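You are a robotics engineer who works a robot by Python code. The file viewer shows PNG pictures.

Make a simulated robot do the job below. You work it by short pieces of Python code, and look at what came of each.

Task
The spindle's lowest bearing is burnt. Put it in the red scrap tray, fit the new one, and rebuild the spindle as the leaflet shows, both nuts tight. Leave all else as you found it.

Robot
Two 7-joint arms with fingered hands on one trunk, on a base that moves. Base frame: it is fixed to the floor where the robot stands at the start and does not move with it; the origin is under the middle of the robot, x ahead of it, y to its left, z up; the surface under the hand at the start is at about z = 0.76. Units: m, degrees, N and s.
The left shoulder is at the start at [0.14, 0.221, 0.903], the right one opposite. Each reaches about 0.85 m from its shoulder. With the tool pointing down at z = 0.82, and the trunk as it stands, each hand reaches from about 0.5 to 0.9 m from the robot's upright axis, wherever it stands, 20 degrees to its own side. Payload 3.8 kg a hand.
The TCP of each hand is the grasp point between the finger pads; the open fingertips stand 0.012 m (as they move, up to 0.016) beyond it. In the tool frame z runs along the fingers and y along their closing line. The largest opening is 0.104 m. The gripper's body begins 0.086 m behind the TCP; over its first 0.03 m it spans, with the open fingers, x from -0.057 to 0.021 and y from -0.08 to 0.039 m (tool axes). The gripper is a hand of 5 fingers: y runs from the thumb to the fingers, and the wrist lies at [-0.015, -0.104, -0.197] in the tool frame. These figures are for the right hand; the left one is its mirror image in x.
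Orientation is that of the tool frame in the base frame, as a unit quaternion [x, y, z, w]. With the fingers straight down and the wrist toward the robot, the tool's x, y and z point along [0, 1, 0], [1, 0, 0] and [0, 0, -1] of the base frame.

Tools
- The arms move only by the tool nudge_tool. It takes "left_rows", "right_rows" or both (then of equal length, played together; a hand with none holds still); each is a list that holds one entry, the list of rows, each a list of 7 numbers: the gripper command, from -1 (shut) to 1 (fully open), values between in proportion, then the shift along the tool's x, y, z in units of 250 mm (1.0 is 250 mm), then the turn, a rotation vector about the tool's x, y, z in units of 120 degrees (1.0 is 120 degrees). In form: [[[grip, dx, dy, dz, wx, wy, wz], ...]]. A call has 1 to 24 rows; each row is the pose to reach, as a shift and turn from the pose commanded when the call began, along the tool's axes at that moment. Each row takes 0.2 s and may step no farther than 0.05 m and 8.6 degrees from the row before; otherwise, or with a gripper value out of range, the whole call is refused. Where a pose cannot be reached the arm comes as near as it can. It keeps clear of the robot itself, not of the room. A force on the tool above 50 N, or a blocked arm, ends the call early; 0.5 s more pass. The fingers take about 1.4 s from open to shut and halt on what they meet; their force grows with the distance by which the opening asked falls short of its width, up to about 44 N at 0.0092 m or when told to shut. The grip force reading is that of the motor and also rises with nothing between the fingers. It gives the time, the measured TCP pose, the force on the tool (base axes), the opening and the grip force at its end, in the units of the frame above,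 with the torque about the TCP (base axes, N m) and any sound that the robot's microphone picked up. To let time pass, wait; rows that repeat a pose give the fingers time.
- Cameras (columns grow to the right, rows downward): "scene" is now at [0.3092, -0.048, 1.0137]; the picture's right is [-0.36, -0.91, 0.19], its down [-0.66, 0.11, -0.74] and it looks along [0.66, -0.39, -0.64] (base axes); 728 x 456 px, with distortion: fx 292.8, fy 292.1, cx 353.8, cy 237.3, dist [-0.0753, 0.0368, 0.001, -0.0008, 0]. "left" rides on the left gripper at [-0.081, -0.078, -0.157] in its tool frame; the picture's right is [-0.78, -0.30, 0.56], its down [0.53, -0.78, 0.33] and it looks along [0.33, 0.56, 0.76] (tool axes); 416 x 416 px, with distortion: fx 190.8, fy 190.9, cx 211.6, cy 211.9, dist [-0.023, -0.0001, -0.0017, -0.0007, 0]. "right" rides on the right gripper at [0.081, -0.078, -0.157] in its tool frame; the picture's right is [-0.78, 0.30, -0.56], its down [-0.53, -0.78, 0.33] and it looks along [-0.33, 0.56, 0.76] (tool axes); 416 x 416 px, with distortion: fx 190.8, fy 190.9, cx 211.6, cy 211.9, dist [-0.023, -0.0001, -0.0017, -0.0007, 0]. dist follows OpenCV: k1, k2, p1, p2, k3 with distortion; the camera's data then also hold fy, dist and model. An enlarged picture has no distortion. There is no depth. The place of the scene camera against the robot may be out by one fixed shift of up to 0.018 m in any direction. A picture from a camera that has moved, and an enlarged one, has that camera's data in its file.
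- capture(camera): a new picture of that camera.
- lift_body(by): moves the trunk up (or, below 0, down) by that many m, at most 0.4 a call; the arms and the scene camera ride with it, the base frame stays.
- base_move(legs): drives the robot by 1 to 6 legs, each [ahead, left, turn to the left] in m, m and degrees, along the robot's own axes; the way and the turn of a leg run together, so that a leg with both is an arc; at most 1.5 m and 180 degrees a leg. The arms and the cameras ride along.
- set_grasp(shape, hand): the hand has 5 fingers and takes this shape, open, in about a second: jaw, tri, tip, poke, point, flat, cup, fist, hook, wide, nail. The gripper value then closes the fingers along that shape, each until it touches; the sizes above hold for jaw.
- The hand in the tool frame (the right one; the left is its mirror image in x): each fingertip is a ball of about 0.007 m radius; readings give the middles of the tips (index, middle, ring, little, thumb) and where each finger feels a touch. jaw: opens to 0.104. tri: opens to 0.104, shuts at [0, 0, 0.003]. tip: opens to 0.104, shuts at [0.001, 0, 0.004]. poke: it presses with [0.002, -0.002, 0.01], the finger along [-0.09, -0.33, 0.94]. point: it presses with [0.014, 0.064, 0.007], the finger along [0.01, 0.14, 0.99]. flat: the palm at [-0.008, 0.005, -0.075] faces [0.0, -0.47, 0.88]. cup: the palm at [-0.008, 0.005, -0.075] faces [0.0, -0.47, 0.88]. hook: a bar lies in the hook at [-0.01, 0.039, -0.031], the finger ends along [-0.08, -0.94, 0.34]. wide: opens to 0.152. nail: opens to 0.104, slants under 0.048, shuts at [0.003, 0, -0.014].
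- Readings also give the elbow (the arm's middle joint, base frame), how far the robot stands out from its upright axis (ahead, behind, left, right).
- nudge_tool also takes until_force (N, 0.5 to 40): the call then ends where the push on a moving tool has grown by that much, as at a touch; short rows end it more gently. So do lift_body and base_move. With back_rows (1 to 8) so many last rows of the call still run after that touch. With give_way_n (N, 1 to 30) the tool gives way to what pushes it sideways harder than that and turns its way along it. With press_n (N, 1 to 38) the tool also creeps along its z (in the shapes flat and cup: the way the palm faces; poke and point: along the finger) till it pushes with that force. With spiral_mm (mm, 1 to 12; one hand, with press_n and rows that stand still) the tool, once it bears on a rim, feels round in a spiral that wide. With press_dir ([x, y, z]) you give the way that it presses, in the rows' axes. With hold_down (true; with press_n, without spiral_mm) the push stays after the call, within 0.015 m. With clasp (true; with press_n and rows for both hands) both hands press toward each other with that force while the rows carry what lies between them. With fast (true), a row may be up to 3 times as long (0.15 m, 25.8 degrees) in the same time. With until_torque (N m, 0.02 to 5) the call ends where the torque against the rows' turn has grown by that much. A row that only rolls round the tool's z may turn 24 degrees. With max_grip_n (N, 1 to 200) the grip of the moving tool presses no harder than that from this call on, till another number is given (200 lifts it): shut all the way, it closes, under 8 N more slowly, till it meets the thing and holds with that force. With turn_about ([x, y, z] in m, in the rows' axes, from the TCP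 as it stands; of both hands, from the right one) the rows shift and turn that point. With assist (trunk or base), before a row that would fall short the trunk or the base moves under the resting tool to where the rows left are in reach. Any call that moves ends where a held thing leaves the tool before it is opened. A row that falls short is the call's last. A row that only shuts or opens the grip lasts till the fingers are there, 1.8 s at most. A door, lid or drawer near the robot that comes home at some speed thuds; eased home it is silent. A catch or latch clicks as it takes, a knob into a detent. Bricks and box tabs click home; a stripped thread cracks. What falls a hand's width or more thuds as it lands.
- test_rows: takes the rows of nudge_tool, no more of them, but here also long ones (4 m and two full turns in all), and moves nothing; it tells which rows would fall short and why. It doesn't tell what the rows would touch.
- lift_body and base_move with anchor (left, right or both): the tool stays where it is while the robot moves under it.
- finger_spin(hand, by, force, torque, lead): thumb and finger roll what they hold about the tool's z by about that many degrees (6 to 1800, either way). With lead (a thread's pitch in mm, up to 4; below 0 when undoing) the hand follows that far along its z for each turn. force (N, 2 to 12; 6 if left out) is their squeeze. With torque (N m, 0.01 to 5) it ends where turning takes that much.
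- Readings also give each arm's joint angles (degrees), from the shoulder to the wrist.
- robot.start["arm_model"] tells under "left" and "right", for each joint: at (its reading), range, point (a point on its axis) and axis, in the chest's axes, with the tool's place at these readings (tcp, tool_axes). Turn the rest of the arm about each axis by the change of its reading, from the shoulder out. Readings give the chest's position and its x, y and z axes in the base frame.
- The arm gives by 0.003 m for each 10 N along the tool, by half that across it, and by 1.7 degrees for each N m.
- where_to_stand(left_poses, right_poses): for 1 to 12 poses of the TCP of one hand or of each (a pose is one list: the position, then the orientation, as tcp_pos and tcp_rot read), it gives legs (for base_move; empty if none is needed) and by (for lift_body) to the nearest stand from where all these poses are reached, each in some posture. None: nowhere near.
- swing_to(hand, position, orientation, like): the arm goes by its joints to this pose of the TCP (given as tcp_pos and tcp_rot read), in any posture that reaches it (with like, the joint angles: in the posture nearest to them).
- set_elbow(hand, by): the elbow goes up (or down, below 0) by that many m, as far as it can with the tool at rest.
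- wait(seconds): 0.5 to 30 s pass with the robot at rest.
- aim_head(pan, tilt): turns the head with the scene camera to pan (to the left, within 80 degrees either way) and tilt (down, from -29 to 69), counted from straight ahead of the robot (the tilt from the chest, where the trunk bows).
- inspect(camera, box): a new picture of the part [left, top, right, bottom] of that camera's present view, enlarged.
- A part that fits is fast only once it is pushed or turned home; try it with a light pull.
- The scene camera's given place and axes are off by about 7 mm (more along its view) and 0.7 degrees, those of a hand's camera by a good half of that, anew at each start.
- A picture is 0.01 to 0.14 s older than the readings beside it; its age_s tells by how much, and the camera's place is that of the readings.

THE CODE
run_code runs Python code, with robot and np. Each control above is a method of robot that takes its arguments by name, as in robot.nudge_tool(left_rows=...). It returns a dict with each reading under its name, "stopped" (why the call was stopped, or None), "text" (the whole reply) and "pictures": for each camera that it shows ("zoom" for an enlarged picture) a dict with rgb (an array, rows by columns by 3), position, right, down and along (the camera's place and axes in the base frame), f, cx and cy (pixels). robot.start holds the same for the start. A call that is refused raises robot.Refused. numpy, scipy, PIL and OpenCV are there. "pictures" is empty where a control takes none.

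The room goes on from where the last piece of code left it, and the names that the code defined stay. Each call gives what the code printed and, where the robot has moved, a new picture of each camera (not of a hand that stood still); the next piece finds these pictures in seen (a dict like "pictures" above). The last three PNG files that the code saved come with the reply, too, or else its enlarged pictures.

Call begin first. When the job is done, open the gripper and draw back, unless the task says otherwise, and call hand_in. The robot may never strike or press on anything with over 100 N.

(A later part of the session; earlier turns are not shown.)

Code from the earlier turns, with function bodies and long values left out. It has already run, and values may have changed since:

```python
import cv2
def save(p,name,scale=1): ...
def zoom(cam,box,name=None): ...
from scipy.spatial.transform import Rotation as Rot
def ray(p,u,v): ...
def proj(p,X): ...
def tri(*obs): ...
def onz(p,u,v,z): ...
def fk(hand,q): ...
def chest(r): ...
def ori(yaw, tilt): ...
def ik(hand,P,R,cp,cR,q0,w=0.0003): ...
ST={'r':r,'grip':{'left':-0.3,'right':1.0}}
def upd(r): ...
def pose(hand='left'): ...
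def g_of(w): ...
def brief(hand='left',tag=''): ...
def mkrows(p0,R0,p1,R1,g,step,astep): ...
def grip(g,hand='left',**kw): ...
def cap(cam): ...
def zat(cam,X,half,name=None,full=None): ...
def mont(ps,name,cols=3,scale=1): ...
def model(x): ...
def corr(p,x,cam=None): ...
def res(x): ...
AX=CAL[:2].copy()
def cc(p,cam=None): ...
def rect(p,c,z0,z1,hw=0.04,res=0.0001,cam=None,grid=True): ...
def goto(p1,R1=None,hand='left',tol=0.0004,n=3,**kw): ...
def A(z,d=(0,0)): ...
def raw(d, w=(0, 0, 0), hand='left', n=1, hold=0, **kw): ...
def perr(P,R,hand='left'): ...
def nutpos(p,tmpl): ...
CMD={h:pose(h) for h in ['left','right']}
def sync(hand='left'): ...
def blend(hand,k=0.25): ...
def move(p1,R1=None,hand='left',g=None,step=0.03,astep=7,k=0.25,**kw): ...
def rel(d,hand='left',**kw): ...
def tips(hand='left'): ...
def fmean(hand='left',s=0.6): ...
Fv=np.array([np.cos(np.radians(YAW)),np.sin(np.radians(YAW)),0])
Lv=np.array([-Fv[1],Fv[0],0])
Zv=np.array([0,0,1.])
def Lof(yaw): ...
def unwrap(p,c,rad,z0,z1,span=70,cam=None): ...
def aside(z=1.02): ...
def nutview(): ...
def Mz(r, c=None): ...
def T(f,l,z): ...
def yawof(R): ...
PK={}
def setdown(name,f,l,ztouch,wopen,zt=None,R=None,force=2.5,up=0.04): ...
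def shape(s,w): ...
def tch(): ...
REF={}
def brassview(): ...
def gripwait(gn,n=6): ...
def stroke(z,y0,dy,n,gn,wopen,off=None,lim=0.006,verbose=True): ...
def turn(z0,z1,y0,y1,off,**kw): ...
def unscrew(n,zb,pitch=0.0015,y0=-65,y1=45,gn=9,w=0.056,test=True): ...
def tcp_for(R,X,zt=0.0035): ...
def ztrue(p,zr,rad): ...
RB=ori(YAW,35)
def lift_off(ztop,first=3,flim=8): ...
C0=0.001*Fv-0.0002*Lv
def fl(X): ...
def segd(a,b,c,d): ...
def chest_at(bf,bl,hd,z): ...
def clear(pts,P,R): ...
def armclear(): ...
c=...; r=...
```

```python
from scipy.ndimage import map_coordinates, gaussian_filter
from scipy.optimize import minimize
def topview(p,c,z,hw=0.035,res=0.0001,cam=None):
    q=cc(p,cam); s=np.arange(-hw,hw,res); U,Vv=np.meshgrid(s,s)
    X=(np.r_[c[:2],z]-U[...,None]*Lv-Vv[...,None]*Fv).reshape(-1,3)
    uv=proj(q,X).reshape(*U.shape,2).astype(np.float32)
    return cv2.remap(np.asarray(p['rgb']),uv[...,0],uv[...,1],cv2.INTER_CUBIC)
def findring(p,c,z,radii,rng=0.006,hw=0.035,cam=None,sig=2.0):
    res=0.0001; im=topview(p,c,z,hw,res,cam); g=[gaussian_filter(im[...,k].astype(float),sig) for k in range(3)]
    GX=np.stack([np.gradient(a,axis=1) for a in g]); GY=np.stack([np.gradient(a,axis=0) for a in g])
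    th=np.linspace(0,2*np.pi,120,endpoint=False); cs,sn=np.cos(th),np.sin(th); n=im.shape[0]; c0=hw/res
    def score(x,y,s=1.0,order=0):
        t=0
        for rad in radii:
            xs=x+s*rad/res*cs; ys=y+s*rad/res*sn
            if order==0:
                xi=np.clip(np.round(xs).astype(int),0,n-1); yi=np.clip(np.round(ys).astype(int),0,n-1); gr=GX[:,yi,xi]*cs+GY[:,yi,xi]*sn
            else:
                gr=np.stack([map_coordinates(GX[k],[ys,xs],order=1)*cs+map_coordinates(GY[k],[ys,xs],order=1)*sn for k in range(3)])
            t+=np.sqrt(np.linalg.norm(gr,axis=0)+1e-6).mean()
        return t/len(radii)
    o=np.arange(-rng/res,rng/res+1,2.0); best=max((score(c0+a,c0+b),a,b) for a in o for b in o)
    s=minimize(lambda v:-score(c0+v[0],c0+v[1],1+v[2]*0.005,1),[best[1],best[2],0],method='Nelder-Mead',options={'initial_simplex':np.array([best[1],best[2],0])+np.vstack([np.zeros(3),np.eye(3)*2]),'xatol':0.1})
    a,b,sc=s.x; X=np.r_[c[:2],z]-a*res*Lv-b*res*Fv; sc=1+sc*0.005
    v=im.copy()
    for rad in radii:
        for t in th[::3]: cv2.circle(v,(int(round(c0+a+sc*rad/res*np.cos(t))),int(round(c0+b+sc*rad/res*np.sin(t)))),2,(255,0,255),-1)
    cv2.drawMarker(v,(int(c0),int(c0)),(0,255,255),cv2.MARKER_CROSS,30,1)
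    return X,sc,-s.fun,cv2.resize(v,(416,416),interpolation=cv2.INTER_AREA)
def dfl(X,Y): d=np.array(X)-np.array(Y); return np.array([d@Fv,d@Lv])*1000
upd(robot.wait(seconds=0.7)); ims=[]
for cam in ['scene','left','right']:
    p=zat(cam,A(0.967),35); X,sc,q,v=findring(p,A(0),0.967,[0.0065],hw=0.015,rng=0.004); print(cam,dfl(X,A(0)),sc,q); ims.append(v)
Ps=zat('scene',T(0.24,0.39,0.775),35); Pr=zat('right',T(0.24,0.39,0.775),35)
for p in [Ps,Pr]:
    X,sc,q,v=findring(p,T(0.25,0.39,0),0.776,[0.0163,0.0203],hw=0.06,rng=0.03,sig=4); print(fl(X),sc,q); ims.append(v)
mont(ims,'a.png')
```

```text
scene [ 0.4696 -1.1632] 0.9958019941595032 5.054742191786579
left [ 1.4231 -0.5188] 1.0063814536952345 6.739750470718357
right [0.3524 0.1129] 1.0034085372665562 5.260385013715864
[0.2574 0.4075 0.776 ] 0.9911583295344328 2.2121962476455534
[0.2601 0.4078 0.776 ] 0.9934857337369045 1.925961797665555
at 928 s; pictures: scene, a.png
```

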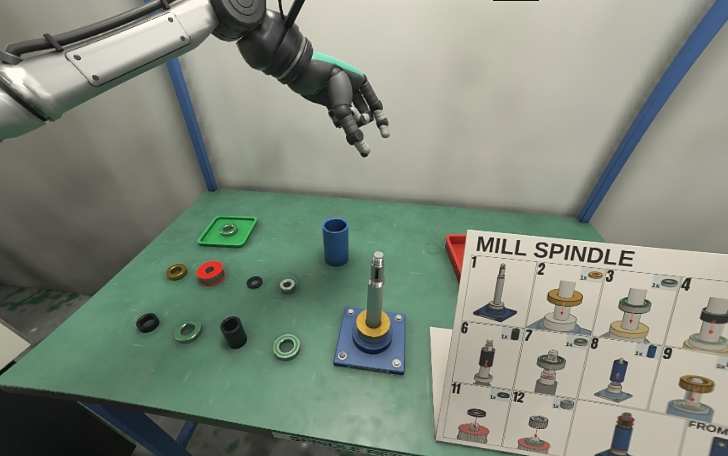

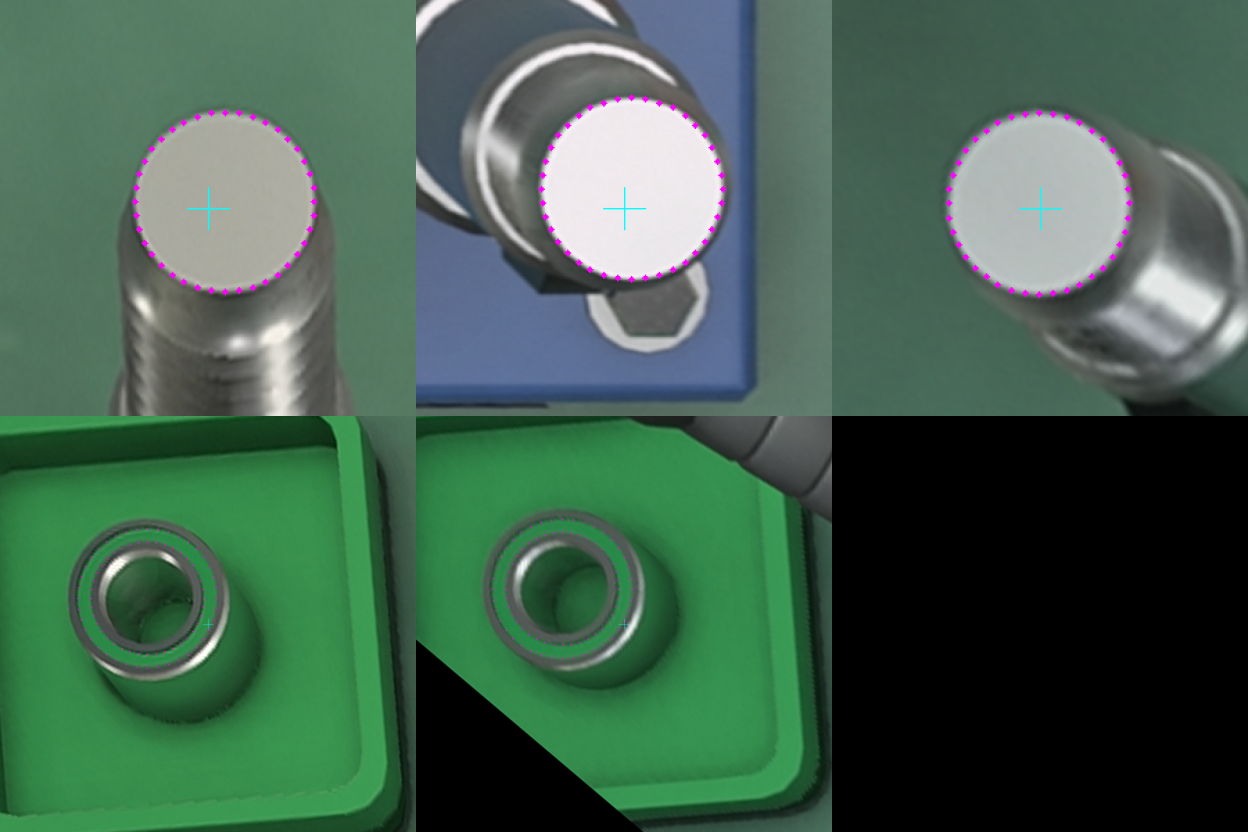

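```python
move(T(0.10,0.28,1.05),ori(0,35)); 
r=upd(robot.lift_body(by=-0.12)); print(r['stopped'],r['chest position'],r['right_tcp_pos']); sync(); brief()
cp,cR=chest(r); q0=np.array(r['left_joint angles'])
for yaw in [0,10,20,30]:
    q,e=ik('left',T(0.258,0.4075,0.776),ori(yaw,35),cp,cR,q0); print(yaw,q.round(0),round(e,4),fl(cp+cR@fk('left',q)[2][3]).round(2))
RG=ori(15,35); ST['grip']['left']=g_of(0.068)
r=move(tcp_for(RG,T(0.258,0.4075,0.87)),RG); brief(); armclear()
upd(robot.wait(seconds=0.7))
p=zat('left',T(0.258,0.4075,0.776),45); X,sc,q,v=findring(p,T(0.258,0.4075,0),0.776,[0.0163,0.0203]); print(fl(X),sc,q); mont([p,v],'a.png',2)
```

```text
None [0.0728, -0.0143, 0.9877] [0.2975, -0.4072, 1.1781]
 t 932.8 pos [0.6581 0.0697 0.9333] F [0.0, -0.4, 0.5] M [-0.01, -0.03, 0.02] open 0.0644 gf 0.0 
0 [ 89.  31. -37.  41.  72. -57.  14.] 0.0 [-0.2   0.39  0.9 ]
10 [ 86.  37. -44.  54.  66. -52.  36.] 0.0 [-0.22  0.41  0.89]
20 [ 85.  40. -49.  62.  55. -51.  57.] 0.0 [-0.23  0.41  0.89]
30 [ 84.  39. -49.  67.  42. -55.  75.] 0.0 [-0.23  0.41  0.88]
 t 935.0 pos [0.8552 0.1299 0.8704] F [-0.1, -0.1, 0.5] M [0.04, 0.01, -0.05] open 0.0701 gf 0.1 
  clear [0.463 0.401 0.37  0.223] tcp [0.259 0.409 0.87 ] elbow [-0.21  0.4   0.92] q [92.8, 36.4, -40.2, 57.6, 57.6, -63.2, 45.4] [-0.0024, 0.0008, -11.5]
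[0.2611 0.4114 0.776 ] 0.9936552658772526 2.4642736156578176
at 936 s; pictures: scene, right, left, a.png
```

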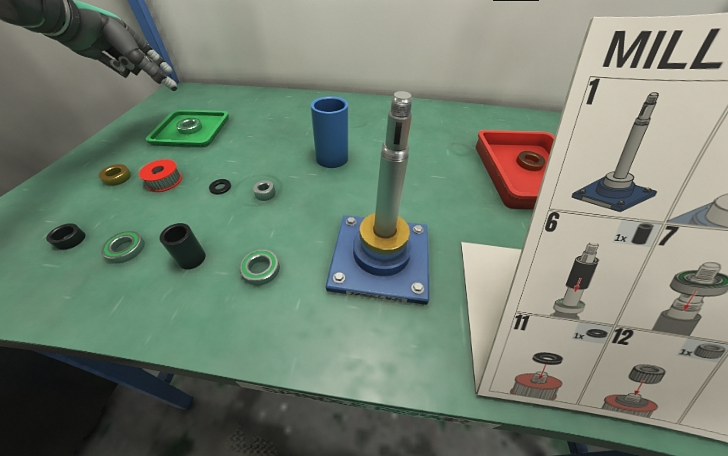

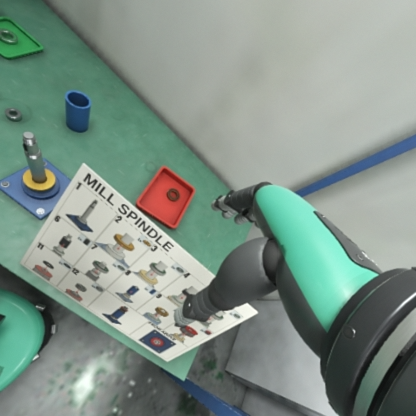

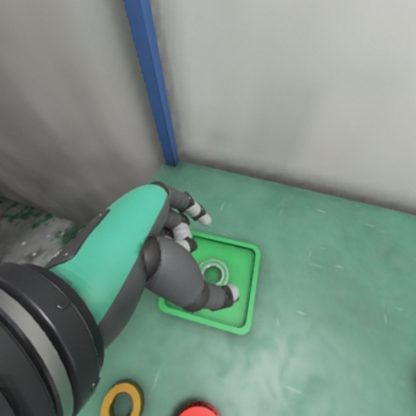

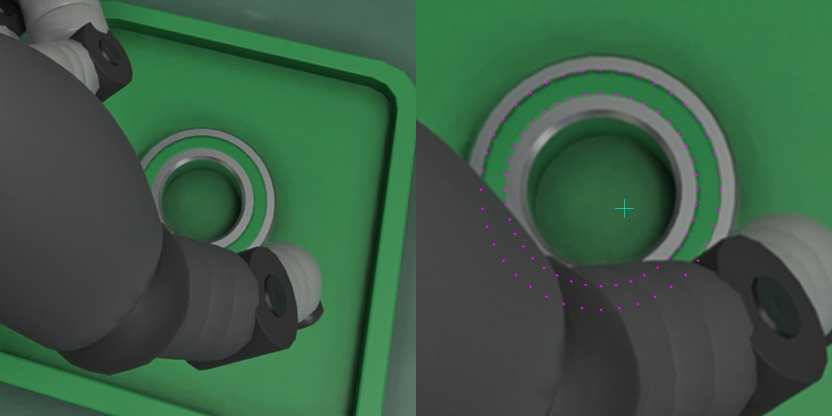

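```python
BR=[0.0163,0.0203]
def look(X,z,radii,half=45,cam='left',**kw):
    upd(robot.wait(seconds=0.5)); p=zat(cam,np.r_[X[:2],z],half); Y,sc,q,v=findring(p,X,z,radii,**kw); return Y,sc,q,v,p
def ballc(hand='left'):
    P,R=CMD[hand]; return P+R[:,2]*0.0035
def pick(X,ztop,radii,R,wopen,zball,gn,touch=True,half=45,hw=0.035):
    X=np.array(X,float); ST['grip']['left']=g_of(wopen); ims=[]
    r=move(tcp_for(R,np.r_[X[:2],ztop+0.035]),R)
    if r['stopped']: return None
    r=move(tcp_for(R,np.r_[X[:2],ztop+0.016]),R,step=0.01)
    Y,sc,q,v,p=look(X,ztop,radii,half,hw=hw); ims.append(v)
    print('seen',fl(Y),dfl(Y,X).round(1),'sc %.3f q %.2f'%(sc,q))
    if abs(sc-1)>0.04 or q<1.2: mont(ims+[p],'a.png'); print('!! doubtful'); return None
    X=Y
    move(tcp_for(R,np.r_[X[:2],ztop+0.012]),R)
    if touch:
        r=move(tcp_for(R,np.r_[X[:2],zball-0.004]),R,step=0.002,until_force=2.5); brief()
        z=ballc()[2]
        if r['stopped'] and z>zball+0.003: print('!! early touch'); mont(ims+[zat('left',X,half)],'a.png'); return None
        move(tcp_for(R,np.r_[X[:2],z+0.0005]),R)
    else:
        r=move(tcp_for(R,np.r_[X[:2],zball]),R,step=0.004,until_force=3); brief()
        if r['stopped']: print('!! early touch'); mont(ims+[zat('left',X,half)],'a.png'); return None
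    Y,sc,q,v,p=look(X,ztop,radii,half,hw=hw); ims.append(v); e=Y-ballc(); ex=e@R[:,0]/np.linalg.norm(R[:2,0])**2 if False else (e[:2]@R[:2,0])/np.linalg.norm(R[:2,0])
    print('before closing',dfl(Y,ballc()).round(1),'across %.1f'%(ex*1000),'sc %.3f q %.2f'%(sc,q))
    r=gripwait(gn); brief(); print(tips(),tch())
    zg=CMD['left'][0][2]
    r=rel([0,0,0.01],step=0.004); r=rel([0,0,0.03],step=0.008); brief(); print(tch())
    upd(robot.wait(seconds=0.5)); ims.append(zat('left',pose()[0],55)); mont(ims,'a.png')
    return ztop-zg    # top of the part above the TCP
hb=pick(X,0.776,BR,RG,0.068,0.7725,10); print(hb)
```

```text
!! cmd/meas differ [ 0.8  0.9 -4.8]
seen [0.262  0.4114 0.776 ] [ 0.9 -0.1] sc 0.993 q 3.89
stopped: stopped in row 11 (left hand): the force on the tool changed by as much as was asked; the commanded pose now lies on the row's line, as far along as the tool got
 t 941.4 pos [0.8593 0.1315 0.7755] F [-0.1, -0.2, 0.5] M [-0.04, 0.02, 0.01] open 0.0487 gf 9.8 STOP stopped in row 11 (left hand): the force on the tool changed by as much as was asked; the commanded pose now lies on the row's line, as far along as the tool got
before closing [-3.4  0.9] across 2.8 sc 0.992 q 3.75
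 t 943.5 pos [0.8589 0.1327 0.776 ] F [0.2, 0.1, 0.5] M [-0.01, 0.01, 0.01] open 0.0406 gf 9.9 
(array([0.0005, 0.0281, 0.0038]), array([ 0.0002, -0.0285,  0.0021])) [[1.9, 22.7, 2.4], None, None, None, [0.7, -22.1, 2.2]]
 t 945.8 pos [0.8589 0.1332 0.8164] F [-0.6, -0.1, -0.8] M [0.01, 0.02, 0.0] open 0.0406 gf 10.0 
[[1.3, 22.4, 3.1], None, None, None, [1.2, -21.7, 2.8]]
5.116299031349136e-05
at 946 s; pictures: scene, left, a.png
```

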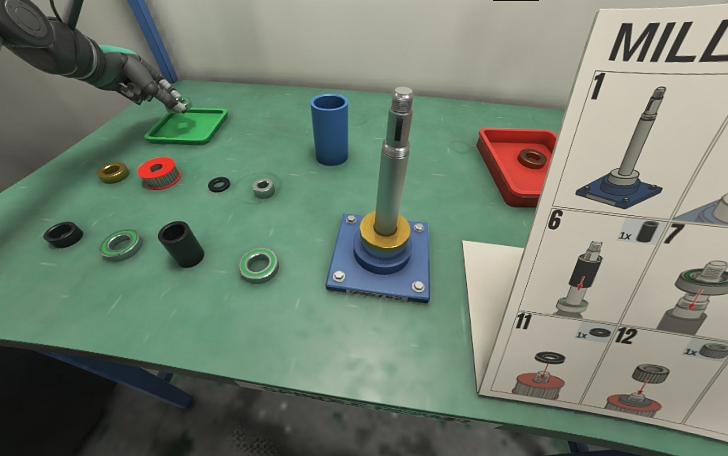

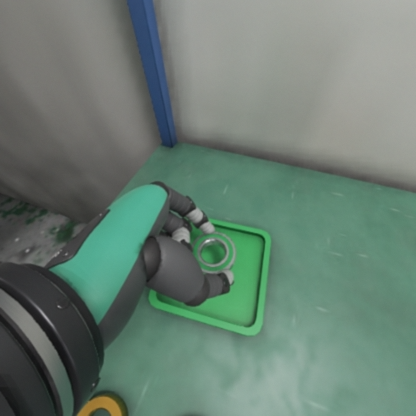

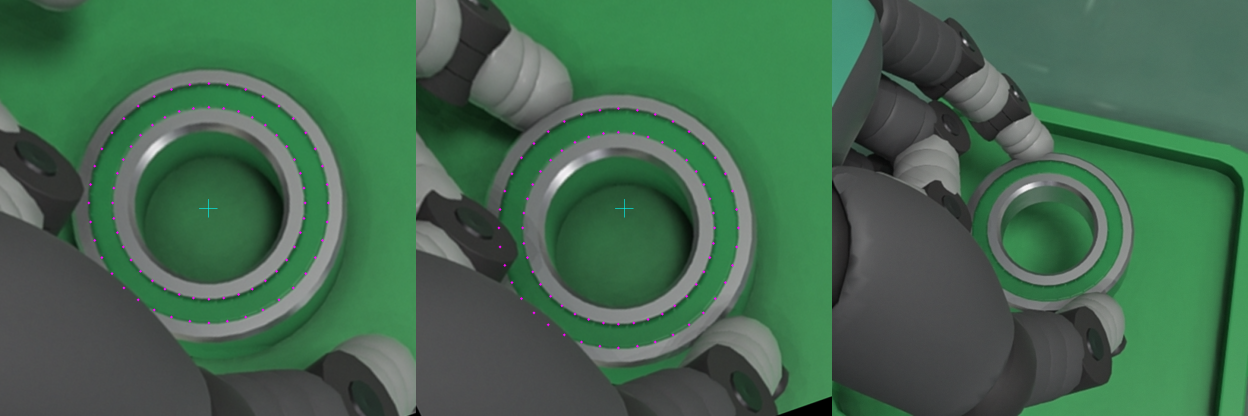

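```python
ps=[];Rs=[]
for k,(p,(P,R),_,_) in REF.items():
    ps.append(R.T@(np.array(p['position'])-P)); Rs.append(R.T@np.array([p['right'],p['down'],p['along']]).T)
CAMP=np.array([-0.081,-0.078,-0.157]); print(np.mean(ps,0),np.std(ps,0)); CAMP=np.mean(ps+[CAMP]*6,0); CAMR=Rot.from_matrix(np.array(Rs)).mean().as_matrix(); print(CAMR.T)
def aspose(p,P,R):
    q=dict(p); q['position']=P+R@CAMP; q['right'],q['down'],q['along']=(R@CAMR).T; q['cam']='left'; return q
def fit3d(pics,X0,radii,sig=1.2,prior=0.0,show=True,tiltprior=0.0):
    th=np.linspace(0,2*np.pi,150,endpoint=False); data=[]
    for p in pics:
        im=np.asarray(p['rgb']).astype(float); g=[gaussian_filter(im[...,k],sig) for k in range(3)]
        data.append((cc(p),[np.gradient(a,axis=1) for a in g],[np.gradient(a,axis=0) for a in g]))
    def pts(v,rad):
        Rm=Rot.from_rotvec(np.radians(v[3])*Fv+np.radians(v[4])*Lv).as_matrix()
        return X0+v[:3]*0.001+rad*(np.outer(np.cos(th),Rm@Fv)+np.outer(np.sin(th),Rm@Lv))
    def sc(v):
        t=0
        for q,GX,GY in data:
            for rad in radii:
                uv=proj(q,pts(v,rad)); tg=np.roll(uv,-1,0)-np.roll(uv,1,0); tg/=np.linalg.norm(tg,axis=1)[:,None]
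                gr=np.stack([map_coordinates(GX[k],uv.T[::-1],order=1)*tg[:,1]-map_coordinates(GY[k],uv.T[::-1],order=1)*tg[:,0] for k in range(3)])
                t+=np.sqrt(np.linalg.norm(gr,axis=0)+1e-6).mean()
        return -t/len(radii)/len(data)+prior*v[2]**2+tiltprior*(v[3]**2+v[4]**2)
    best=None
    for t0 in [(0,0),(4,0),(-4,0)]:
        s=minimize(sc,[0,0,0,*t0],method='Nelder-Mead',options={'initial_simplex':np.array([0,0,0,*t0])+np.vstack([np.zeros(5),np.diag([.3,.3,.6,2,2])]),'xatol':0.02,'fatol':1e-4,'maxfev':700})
        if best is None or s.fun<best.fun: best=s
    v=best.x; ims=[]
    for p,(q,_,_) in zip(pics,data):
        im=np.asarray(p['rgb']).copy()
        for rad in radii:
            for u in proj(q,pts(v,rad))[::4]: cv2.circle(im,(int(round(u[0])),int(round(u[1]))),1,(255,0,255),-1)
        ims.append(im)
    return X0+v[:3]*0.001,v[3:],-best.fun,ims
def inhand(p,R,h,radii,hw=0.035,prior=0.01):
    # ring's top-face centre relative to the TCP, in base axes for tool orientation R
    P=np.array([0.5,0,1.0]); q=aspose(p,P,R); X,sc,qq,v=findring(q,P+R[:,2]*0.0035,P[2]+h,radii,hw=hw)
    X,t,s,ims=fit3d([q],X,radii,prior=prior); d=X-P
    return d,t,s,ims[0]
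def fld(d): return (np.array([d@Fv,d@Lv,d[2]])*1000).round(1)
rel([0,0,0.12]); move(T(0.08,0.25,1.0),RB); r=upd(robot.lift_body(by=0.06,anchor='left')); sync(); move(tcp_for(RB,A(1.0)+C0),RB); upd(robot.wait(seconds=0.7)); brief()
pn=zat('left',pose()[0],55); ims=[]
for nm,p,h in [('b_top',REF['b_top'][0],0.003),('b_mid',REF['b_mid'][0],0.002),('new',pn,0.0)]:
    d,t,s,im=inhand(p,RB,h,BR); print(nm,fld(d),t.round(1),round(s,2)); ims.append(im)
mont(ims,'a.png'); print(fld(RB[:,2]*0.0035))
```

```text
[-0.0827 -0.0778 -0.1575] [0.0009 0.001  0.0008]
[[-0.7759 -0.2969  0.5567]
 [ 0.5353 -0.7767  0.3319]
 [ 0.3339  0.5555  0.7616]]
 t 955.3 pos [ 0.4646 -0.152   1.0054] F [-0.9, 0.4, -1.0] M [-0.01, -0.05, 0.02] open 0.0401 gf 10.2 
b_top [-0.9 -1.2  4.9] [-1.1 -1. ] 7.69
b_mid [-1.4 -1.3  3.2] [-0.5 -0.9] 7.67
new [-0.2  1.9 -1.9] [-2.4  0.6] 6.82
[-0.  -2.  -2.9]
at 955 s; pictures: scene, right, left, a.png
```

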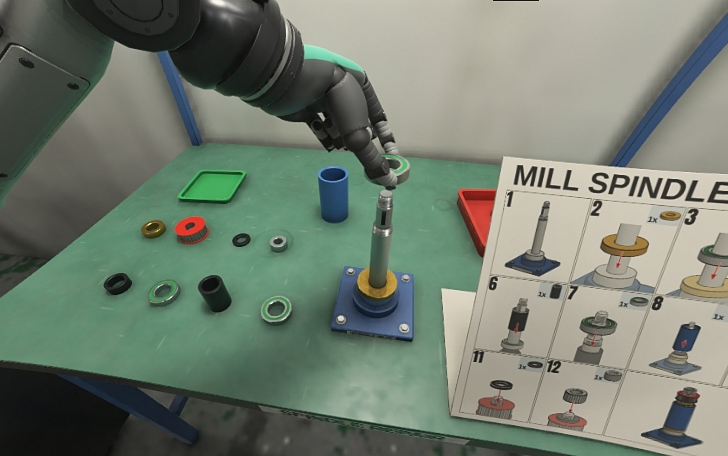

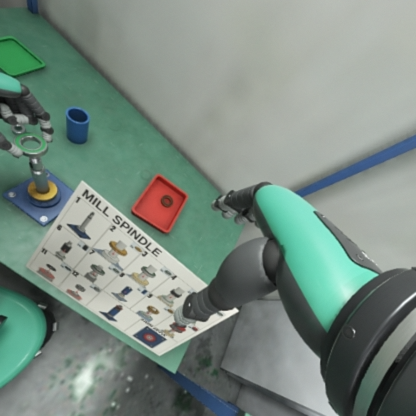

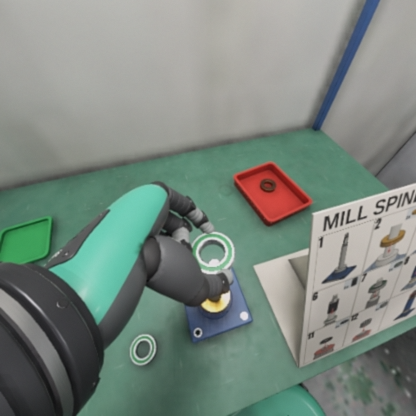

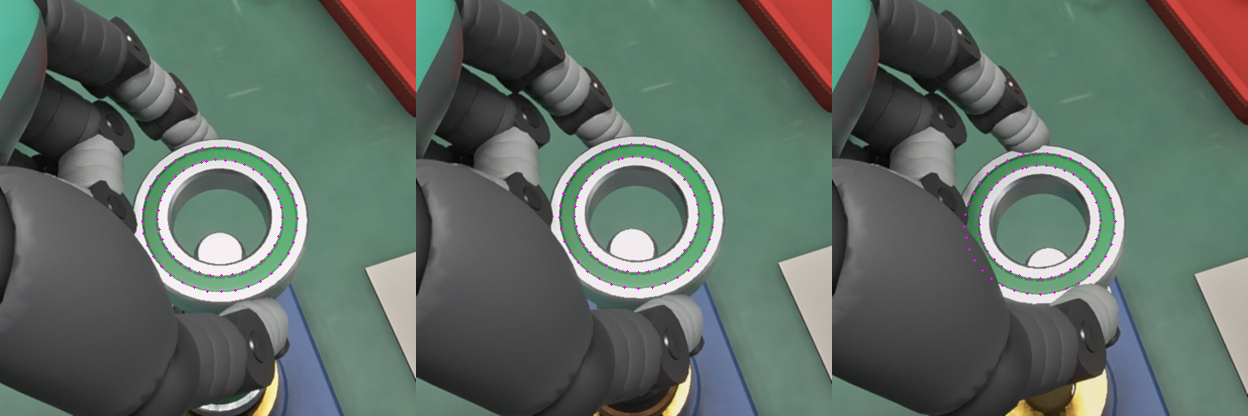

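```python
def slide(zend,w0,step=0.006,flim=4.0,gain=0.00025,sub=0.002,verbose=True):
    # lower the TCP toward zend; give way sideways; stop at a touch
    while CMD['left'][0][2]>zend+1e-4:
        P=CMD['left'][0].copy(); xy=P[:2].copy(); P[2]=max(zend,P[2]-step)
        r=move(P,step=sub,until_force=flim,k=0.0)
        F=np.array(r['left_force'])+w0*Zv
        if verbose: print('z %.4f'%pose()[0][2],'xy',dfl(pose()[0],A(0)).round(1),'cmd',dfl(CMD['left'][0],A(0)).round(1),'F',fld(F/1000),'gf',r['left_grasp_force'],r['left_opening'])
        if r['stopped']:
            CMD['left']=(np.r_[xy,pose()[0][2]],CMD['left'][1]); return 'stop'
        if F[2]>flim: return 'force'
        if np.linalg.norm(F[:2])>1.6:
            move(CMD['left'][0]+np.r_[F[:2]*gain,0],k=0)
    return 'done'
def settle_cmd(P,R,n=3):
    # average a few readings to pin down the commanded pose
    for i in range(n): move(P+[0,0,0.0015*(1 if i%2==0 else 0)],R,k=0.3)
    move(P,R,k=0.2)
P=A(0.992)+0.0005*Fv-0.0016*Lv
settle_cmd(P,RB); upd(robot.wait(seconds=0.5))
pl=zat('left',pose()[0],55); ps=zat('scene',A(0.975),35); pr=zat('right',A(0.975),35)
for p in [pl,ps,pr]:
    Xs,sc,q,v=findring(p,A(0),0.967,[0.0065],hw=0.015,rng=0.004); print(p['cam'],'shaft',dfl(Xs,A(0)).round(1),round(q,2))
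X,t,s,ims=fit3d([pl,ps,pr],pose()[0]+[0,0.002,-0.002],BR); print(fld(X-A(0)),t,s)
mont([ims[0],ims[2]],'a.png',2); save({'rgb':ims[1]},'b.png')
```

```text
left shaft [ 1.1 -0.8] 5.68
scene shaft [-4.1 -0.9] 1.57
right shaft [ 1.3 -0.5] 2.76
[ -0.8  -0.5 992.2] [-2.9486  2.3793] 3.7318142469380438
at 958 s; pictures: scene, left, a.png, b.png
```

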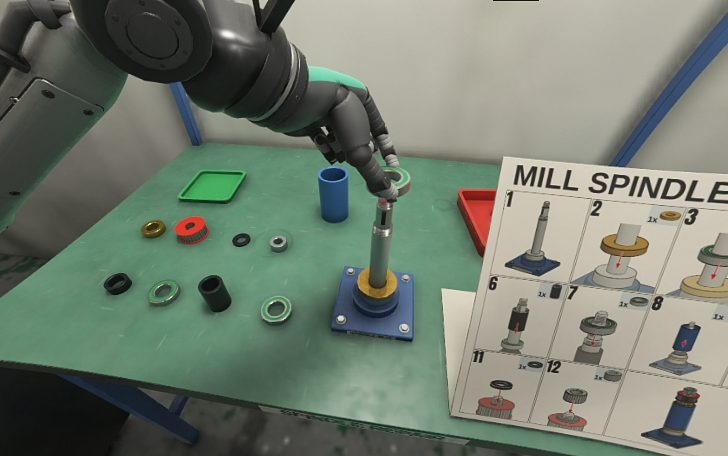

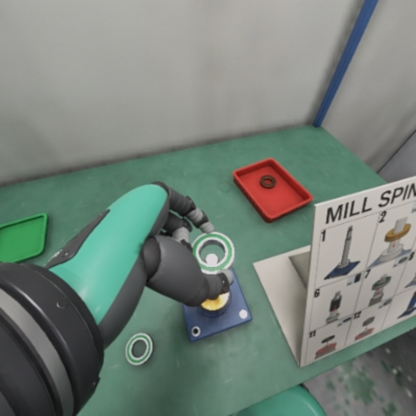

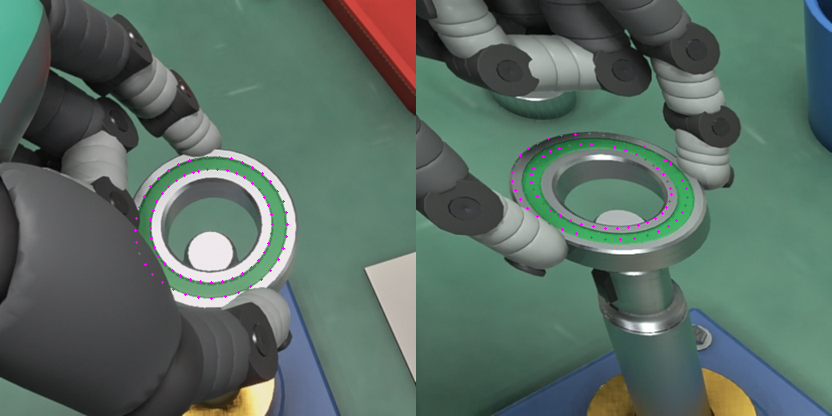

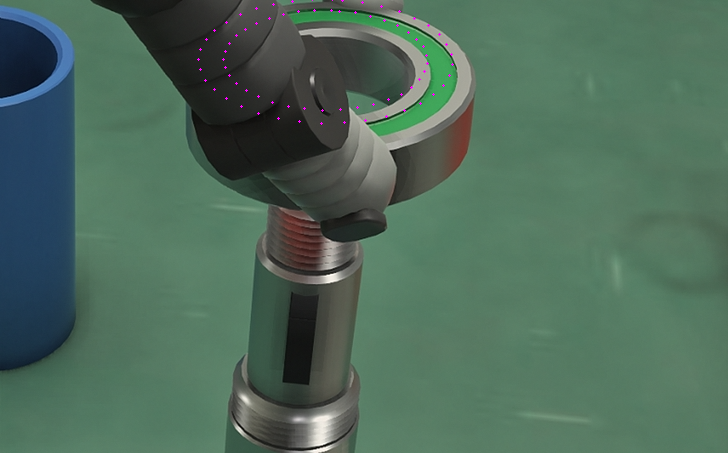

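```python
def centring(radii,z=0.967,half=40,hw=0.035):
    upd(robot.wait(seconds=0.5)); p=zat('left',A(0.967),half)
    Xs,sc0,q0,v0=findring(p,A(0),0.967,[0.0065],hw=0.015,rng=0.004)
    Xr,sc,q,v=findring(p,A(0),z,radii,hw=hw)
    print('shaft',dfl(Xs,A(0)).round(1),'sc %.3f q %.1f'%(sc0,q0),'ring-shaft',dfl(Xr,Xs).round(1),'sc %.3f q %.1f'%(sc,q)); return (Xr-Xs)*[1,1,0],v,q0,q
print(slide(0.969,1.0,step=0.012))
e,v,_,_=centring(BR); save({'rgb':v},'a.png',1.5)
```

```text
z 0.9811 xy [-0.  -1.3] cmd [ 0.5 -1.6] F [0.5 0.4 0.1] gf 9.8 0.0401
z 0.9701 xy [ 1.4 -1.6] cmd [ 0.5 -1.6] F [-0.4  0.5 -0.3] gf 10.2 0.0401
done
shaft [ 2.5 -0.1] sc 1.015 q 6.5 ring-shaft [-0.1  0.3] sc 1.004 q 5.1
at 962 s; pictures: scene, left, a.png
```

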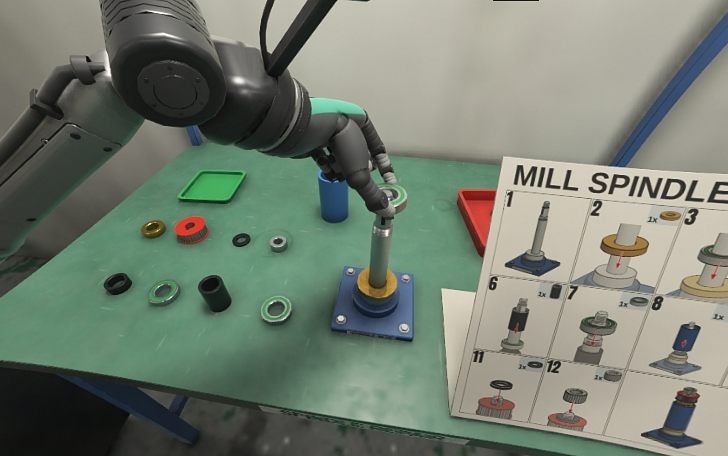

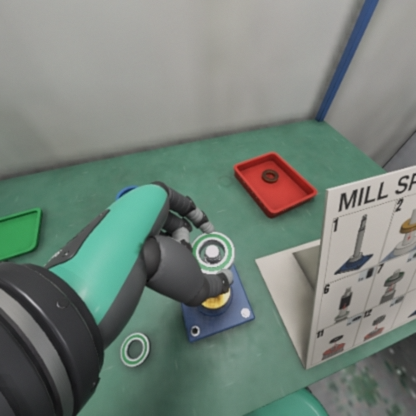

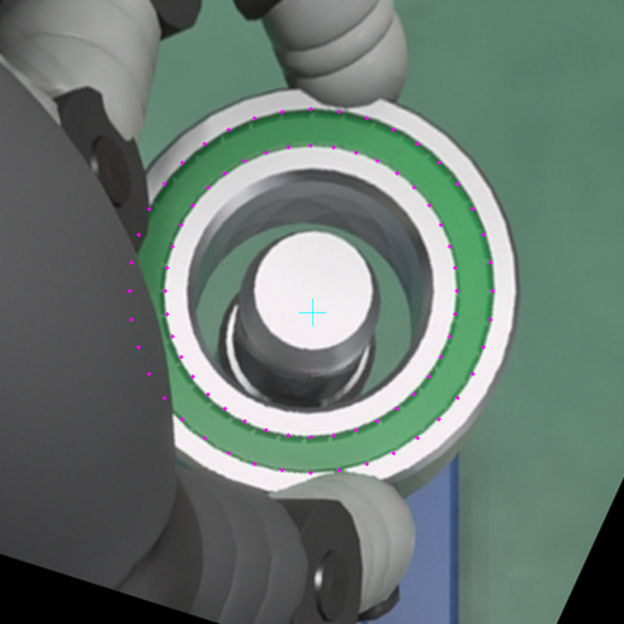

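```python
res_=slide(0.90,1.0,step=0.008); print(res_)
if res_=='done': print(slide(0.815,1.0,step=0.015,sub=0.003))
print(tch()); upd(robot.wait(seconds=0.5))
mont([zat('left',pose()[0],60),zat('right',pose()[0],35)],'c.png',2); zat('scene',pose()[0],45,'b.png');
```

```text
z 0.9611 xy [ 0.6 -2.1] cmd [ 0.5 -1.6] F [-0.7 -0.1  0. ] gf 10.0 0.0401
z 0.9539 xy [-0.2 -1.6] cmd [ 0.5 -1.6] F [ 0.6 -0.2  0.2] gf 9.9 0.0401
z 0.9450 xy [ 0.2 -0.9] cmd [ 0.5 -1.6] F [-0.3  0.1  0.4] gf 10.0 0.0401
z 0.9377 xy [ 0.8 -0.4] cmd [ 0.5 -1.6] F [-0.2 -0.6 -0.3] gf 10.2 0.0402
z 0.9286 xy [ 0.9 -1.1] cmd [ 0.5 -1.6] F [-0.9  0.4 -0.2] gf 9.7 0.0402
z 0.9207 xy [ 1.9 -2.2] cmd [ 0.5 -1.6] F [ 0.  -0.5 -0.1] gf 9.4 0.0395
z 0.9133 xy [ 0.2 -0.9] cmd [ 0.5 -1.6] F [2.8 0.5 0.6] gf 9.7 0.0389
z 0.9040 xy [ 1.7 -2.1] cmd [ 1.2 -1.5] F [-0.5 -0.9  0.6] gf 10.0 0.0388
z 0.8982 xy [ 1.8 -0.9] cmd [ 1.2 -1.5] F [-0.4  0.   0.1] gf 10.1 0.0388
done
z 0.8842 xy [ 2.2 -1.9] cmd [ 1.2 -1.5] F [-1.4 -1.   0.4] gf 10.0 0.0388
z 0.8680 xy [ 1.7 -2.8] cmd [ 0.8 -1.7] F [-0.9 -0.9  0.8] gf 10.3 0.0389
z 0.8528 xy [ 0.9 -2.5] cmd [ 0.8 -1.7] F [-0.1 -1.   0.7] gf 9.5 0.0396
z 0.8379 xy [ 0.7 -3.3] cmd [ 0.8 -1.7] F [ 1.7 -1.   0.7] gf 10.4 0.0395
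stopped: stopped in row 5 (left hand): the force on the tool changed by as much as was asked; the commanded pose now lies on the row's line, as far along as the tool got
z 0.8284 xy [ 1.1 -1.7] cmd [ 1.1 -1.7] F [ 0.4 -0.   0.3] gf 10.0 0.04
stop
[[1.4, 23.6, 2.7], None, None, None, [-0.5, -21.8, 1.9]]
at 983 s; pictures: scene, left, c.png, b.png
```

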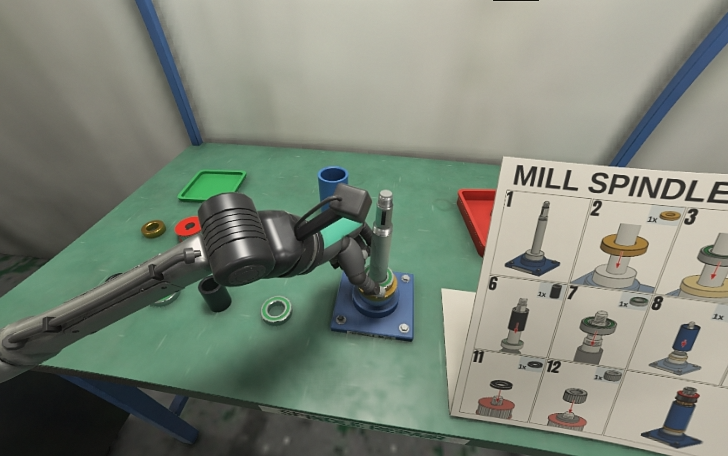

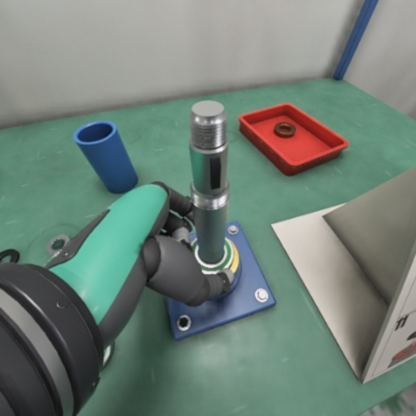

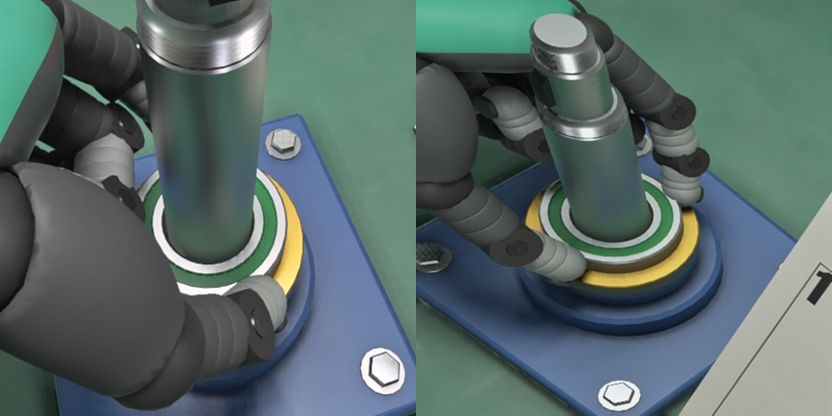

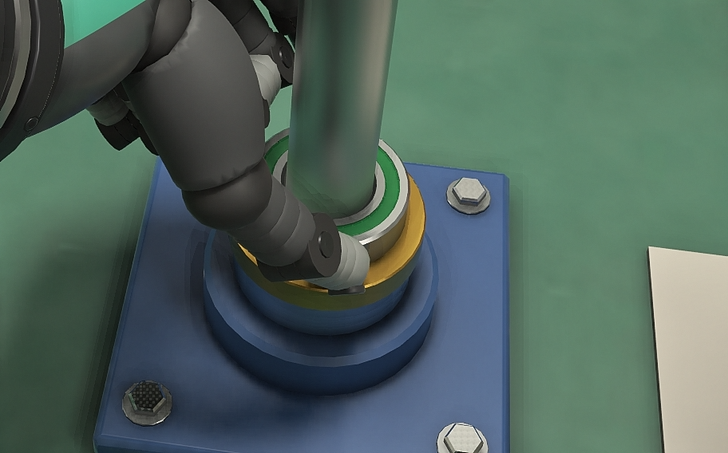

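```python
def release_side(wopen,press=0.002):
    if press: r=rel([0,0,-press],k=0); brief(tag='press')
    grip(g_of(wopen)); brief(); 
    r=rel(0.004*Zv,k=0); r=rel(0.07*Lv+0.02*Zv,step=0.015); brief()
def stackview(z0=0.76,z1=0.98,half=70,name='c.png'):
    upd(robot.wait(seconds=0.7)); p=zat('scene',A((z0+z1)/2+0.01),half); save({'rgb':rect(p,AX,z0,z1,0.04,0.00015 if z1-z0<0.14 else 0.0002)},name); return p
def topz(p,z0,radii,hw=0.035):
    # height of a ring's top face on the shaft, from the scene camera
    X,sc,q,v=findring(p,A(0),z0,radii,hw=hw); o=cc(p)['position']; d=X-o; t=np.linalg.norm(AX+0.0005*Fv[:2]-o[:2])/np.linalg.norm(d[:2]); return round(o[2]+t*d[2],4),round(sc,3),round(q,1)
release_side(0.066)
rel([0,0,0.03]); move(tcp_for(RB,T(-0.04,0.40,0.88)),RB)
p=stackview(0.76,0.87,40); print(topz(p,0.825,BR))
```

```text
press t 982.9 pos [ 0.463  -0.1544  0.8275] F [-0.7, -1.0, 2.7] M [-0.01, -0.03, 0.0] open 0.0401 gf 10.1 
 t 985.0 pos [ 0.4632 -0.1543  0.8271] F [0.6, 0.7, 0.2] M [-0.02, -0.03, -0.03] open 0.0653 gf 0.1 
 t 987.1 pos [ 0.4903 -0.0893  0.8497] F [-0.5, -0.1, 0.2] M [-0.01, -0.02, -0.01] open 0.0653 gf 0.0 
(np.float64(0.8259), np.float64(1.004), np.float64(3.7))
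at 991 s; pictures: scene, left, c.png
```

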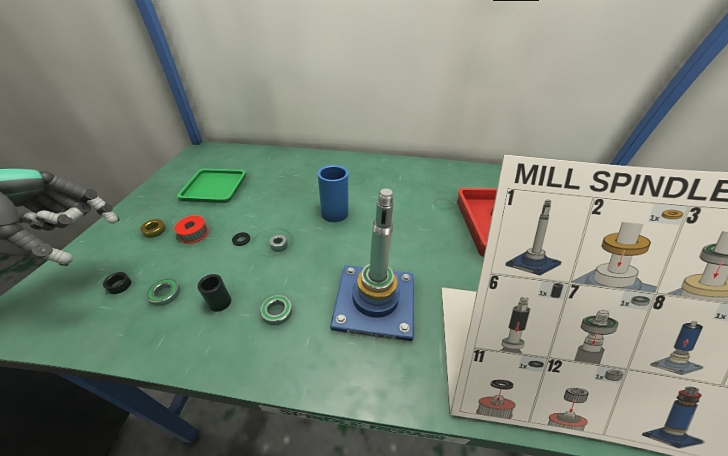

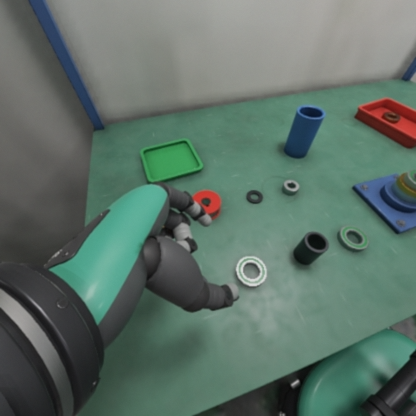

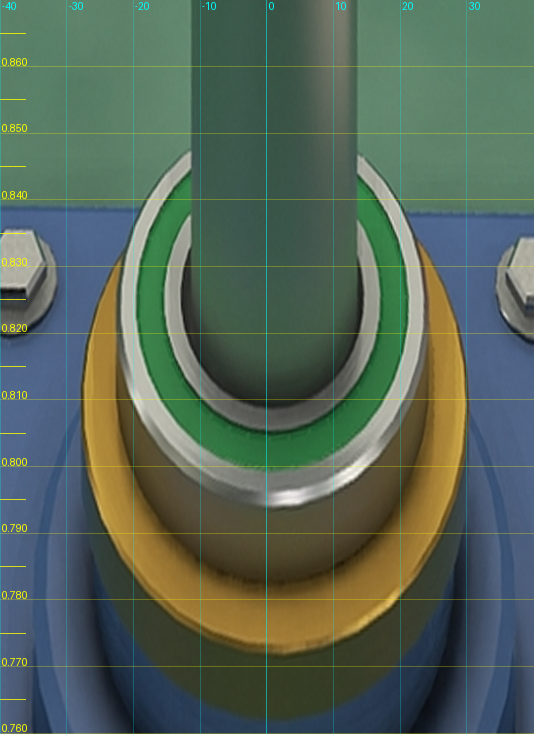

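```python
SP=[0.0138,0.017]
X=PK['short'][0]+RB[:,2]*0.0035
h=pick(X,0.777,SP,RB,0.058,0.7722,9,touch=False); print(h)
```

```text
seen [-0.0392  0.4269  0.777 ] [ 0.8 -1.1] sc 0.979 q 3.84
 t 996.5 pos [0.5857 0.2595 0.7753] F [0.0, 0.6, -0.1] M [-0.01, 0.02, 0.04] open 0.0572 gf 0.1 
before closing [-0.1 -1.1] across -1.1 sc 0.979 q 3.72
 t 998.7 pos [0.5858 0.2597 0.7751] F [-0.2, 0.3, -0.3] M [0.0, 0.01, 0.0] open 0.0295 gf 8.9 
(array([-0.001 ,  0.0205,  0.0042]), array([-0.0003, -0.0238,  0.0026])) [[-0.3, 15.7, 3.9], None, None, None, [-0.8, -19.3, 4.0]]
 t 1001.0 pos [0.5872 0.2613 0.8149] F [0.0, 0.3, 0.0] M [0.0, 0.02, 0.02] open 0.0284 gf 8.6 
[[-0.2, 15.6, 4.5], None, None, None, [-1.2, -18.8, 2.8]]
0.0018747258837413794
at 1001 s; pictures: scene, left, a.png
```

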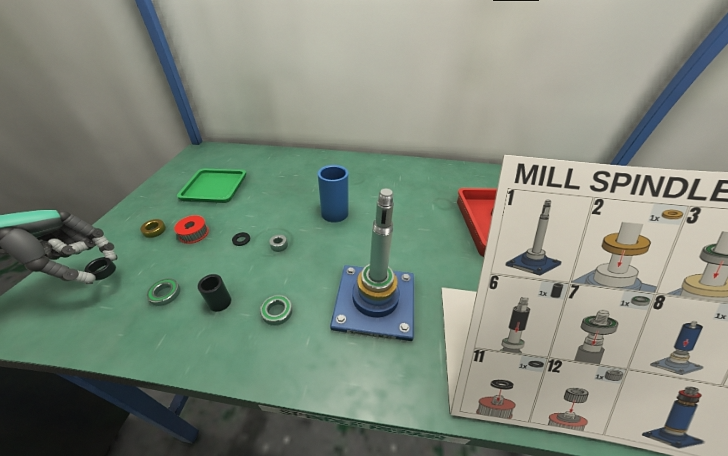

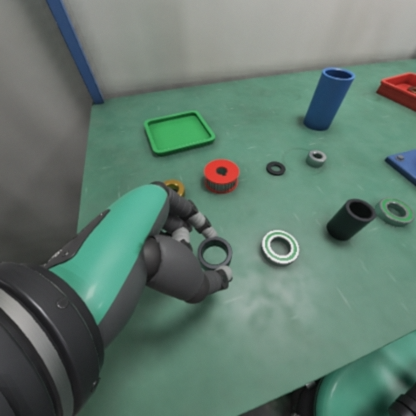

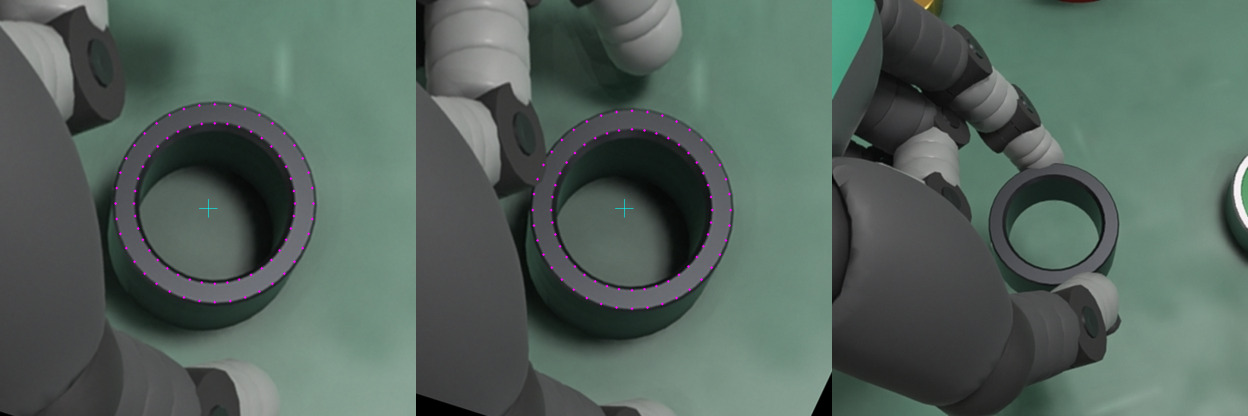

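```python
SP=[0.0135,0.0167]
def over(R,h,radii,length,w0,hw=0.035,half=55,level=True):
    zc=0.967+length-h+0.02
    rel([0,0,max(0,zc-CMD['left'][0][2])]); r=move(tcp_for(R,A(zc)+C0),R); upd(robot.wait(seconds=0.7)); brief()
    p=zat('left',pose()[0],half); d,t,s,im=inhand(p,R,h,radii,hw=hw); print('in hand',fld(d),'tilt',t.round(1),round(s,2))
    P=A(zc-0.008)+0.0009*Fv+0.0*Lv-d*[1,1,0]; settle_cmd(P,R); print('cmd',dfl(P,A(0)).round(1))
    return d,t,im
d,t,im=over(RB,h,SP,0.016,0.4)
print(slide(0.967-d[2],0.4,step=0.012))
e,v,_,_=centring(SP); mont([im,v],'a.png',2)
```

```text
t 1007.4 pos [ 0.4659 -0.1533  1.0058] F [-0.1, -1.3, -0.9] M [-0.01, 0.03, 0.02] open 0.0284 gf 9.3 
in hand [-2.9 -0.3  1.7] tilt [-2.1 -3.3] 4.52
cmd [3.8 0.3]
z 0.9815 xy [ 3.3 -0.2] cmd [3.7 0.4] F [-0.4 -0.1  0. ] gf 9.1 0.0285
z 0.9686 xy [3.7 0.1] cmd [3.7 0.4] F [-1.1 -0.8  0.2] gf 8.5 0.0283
z 0.9642 xy [ 3.  -1.1] cmd [3.7 0.4] F [-0.3 -0.3 -0.4] gf 9.1 0.0272
done
shaft [ 2.3 -0.8] sc 1.022 q 7.1 ring-shaft [-1.2 -0.2] sc 1.007 q 3.9
at 1014 s; pictures: scene, left, a.png
```

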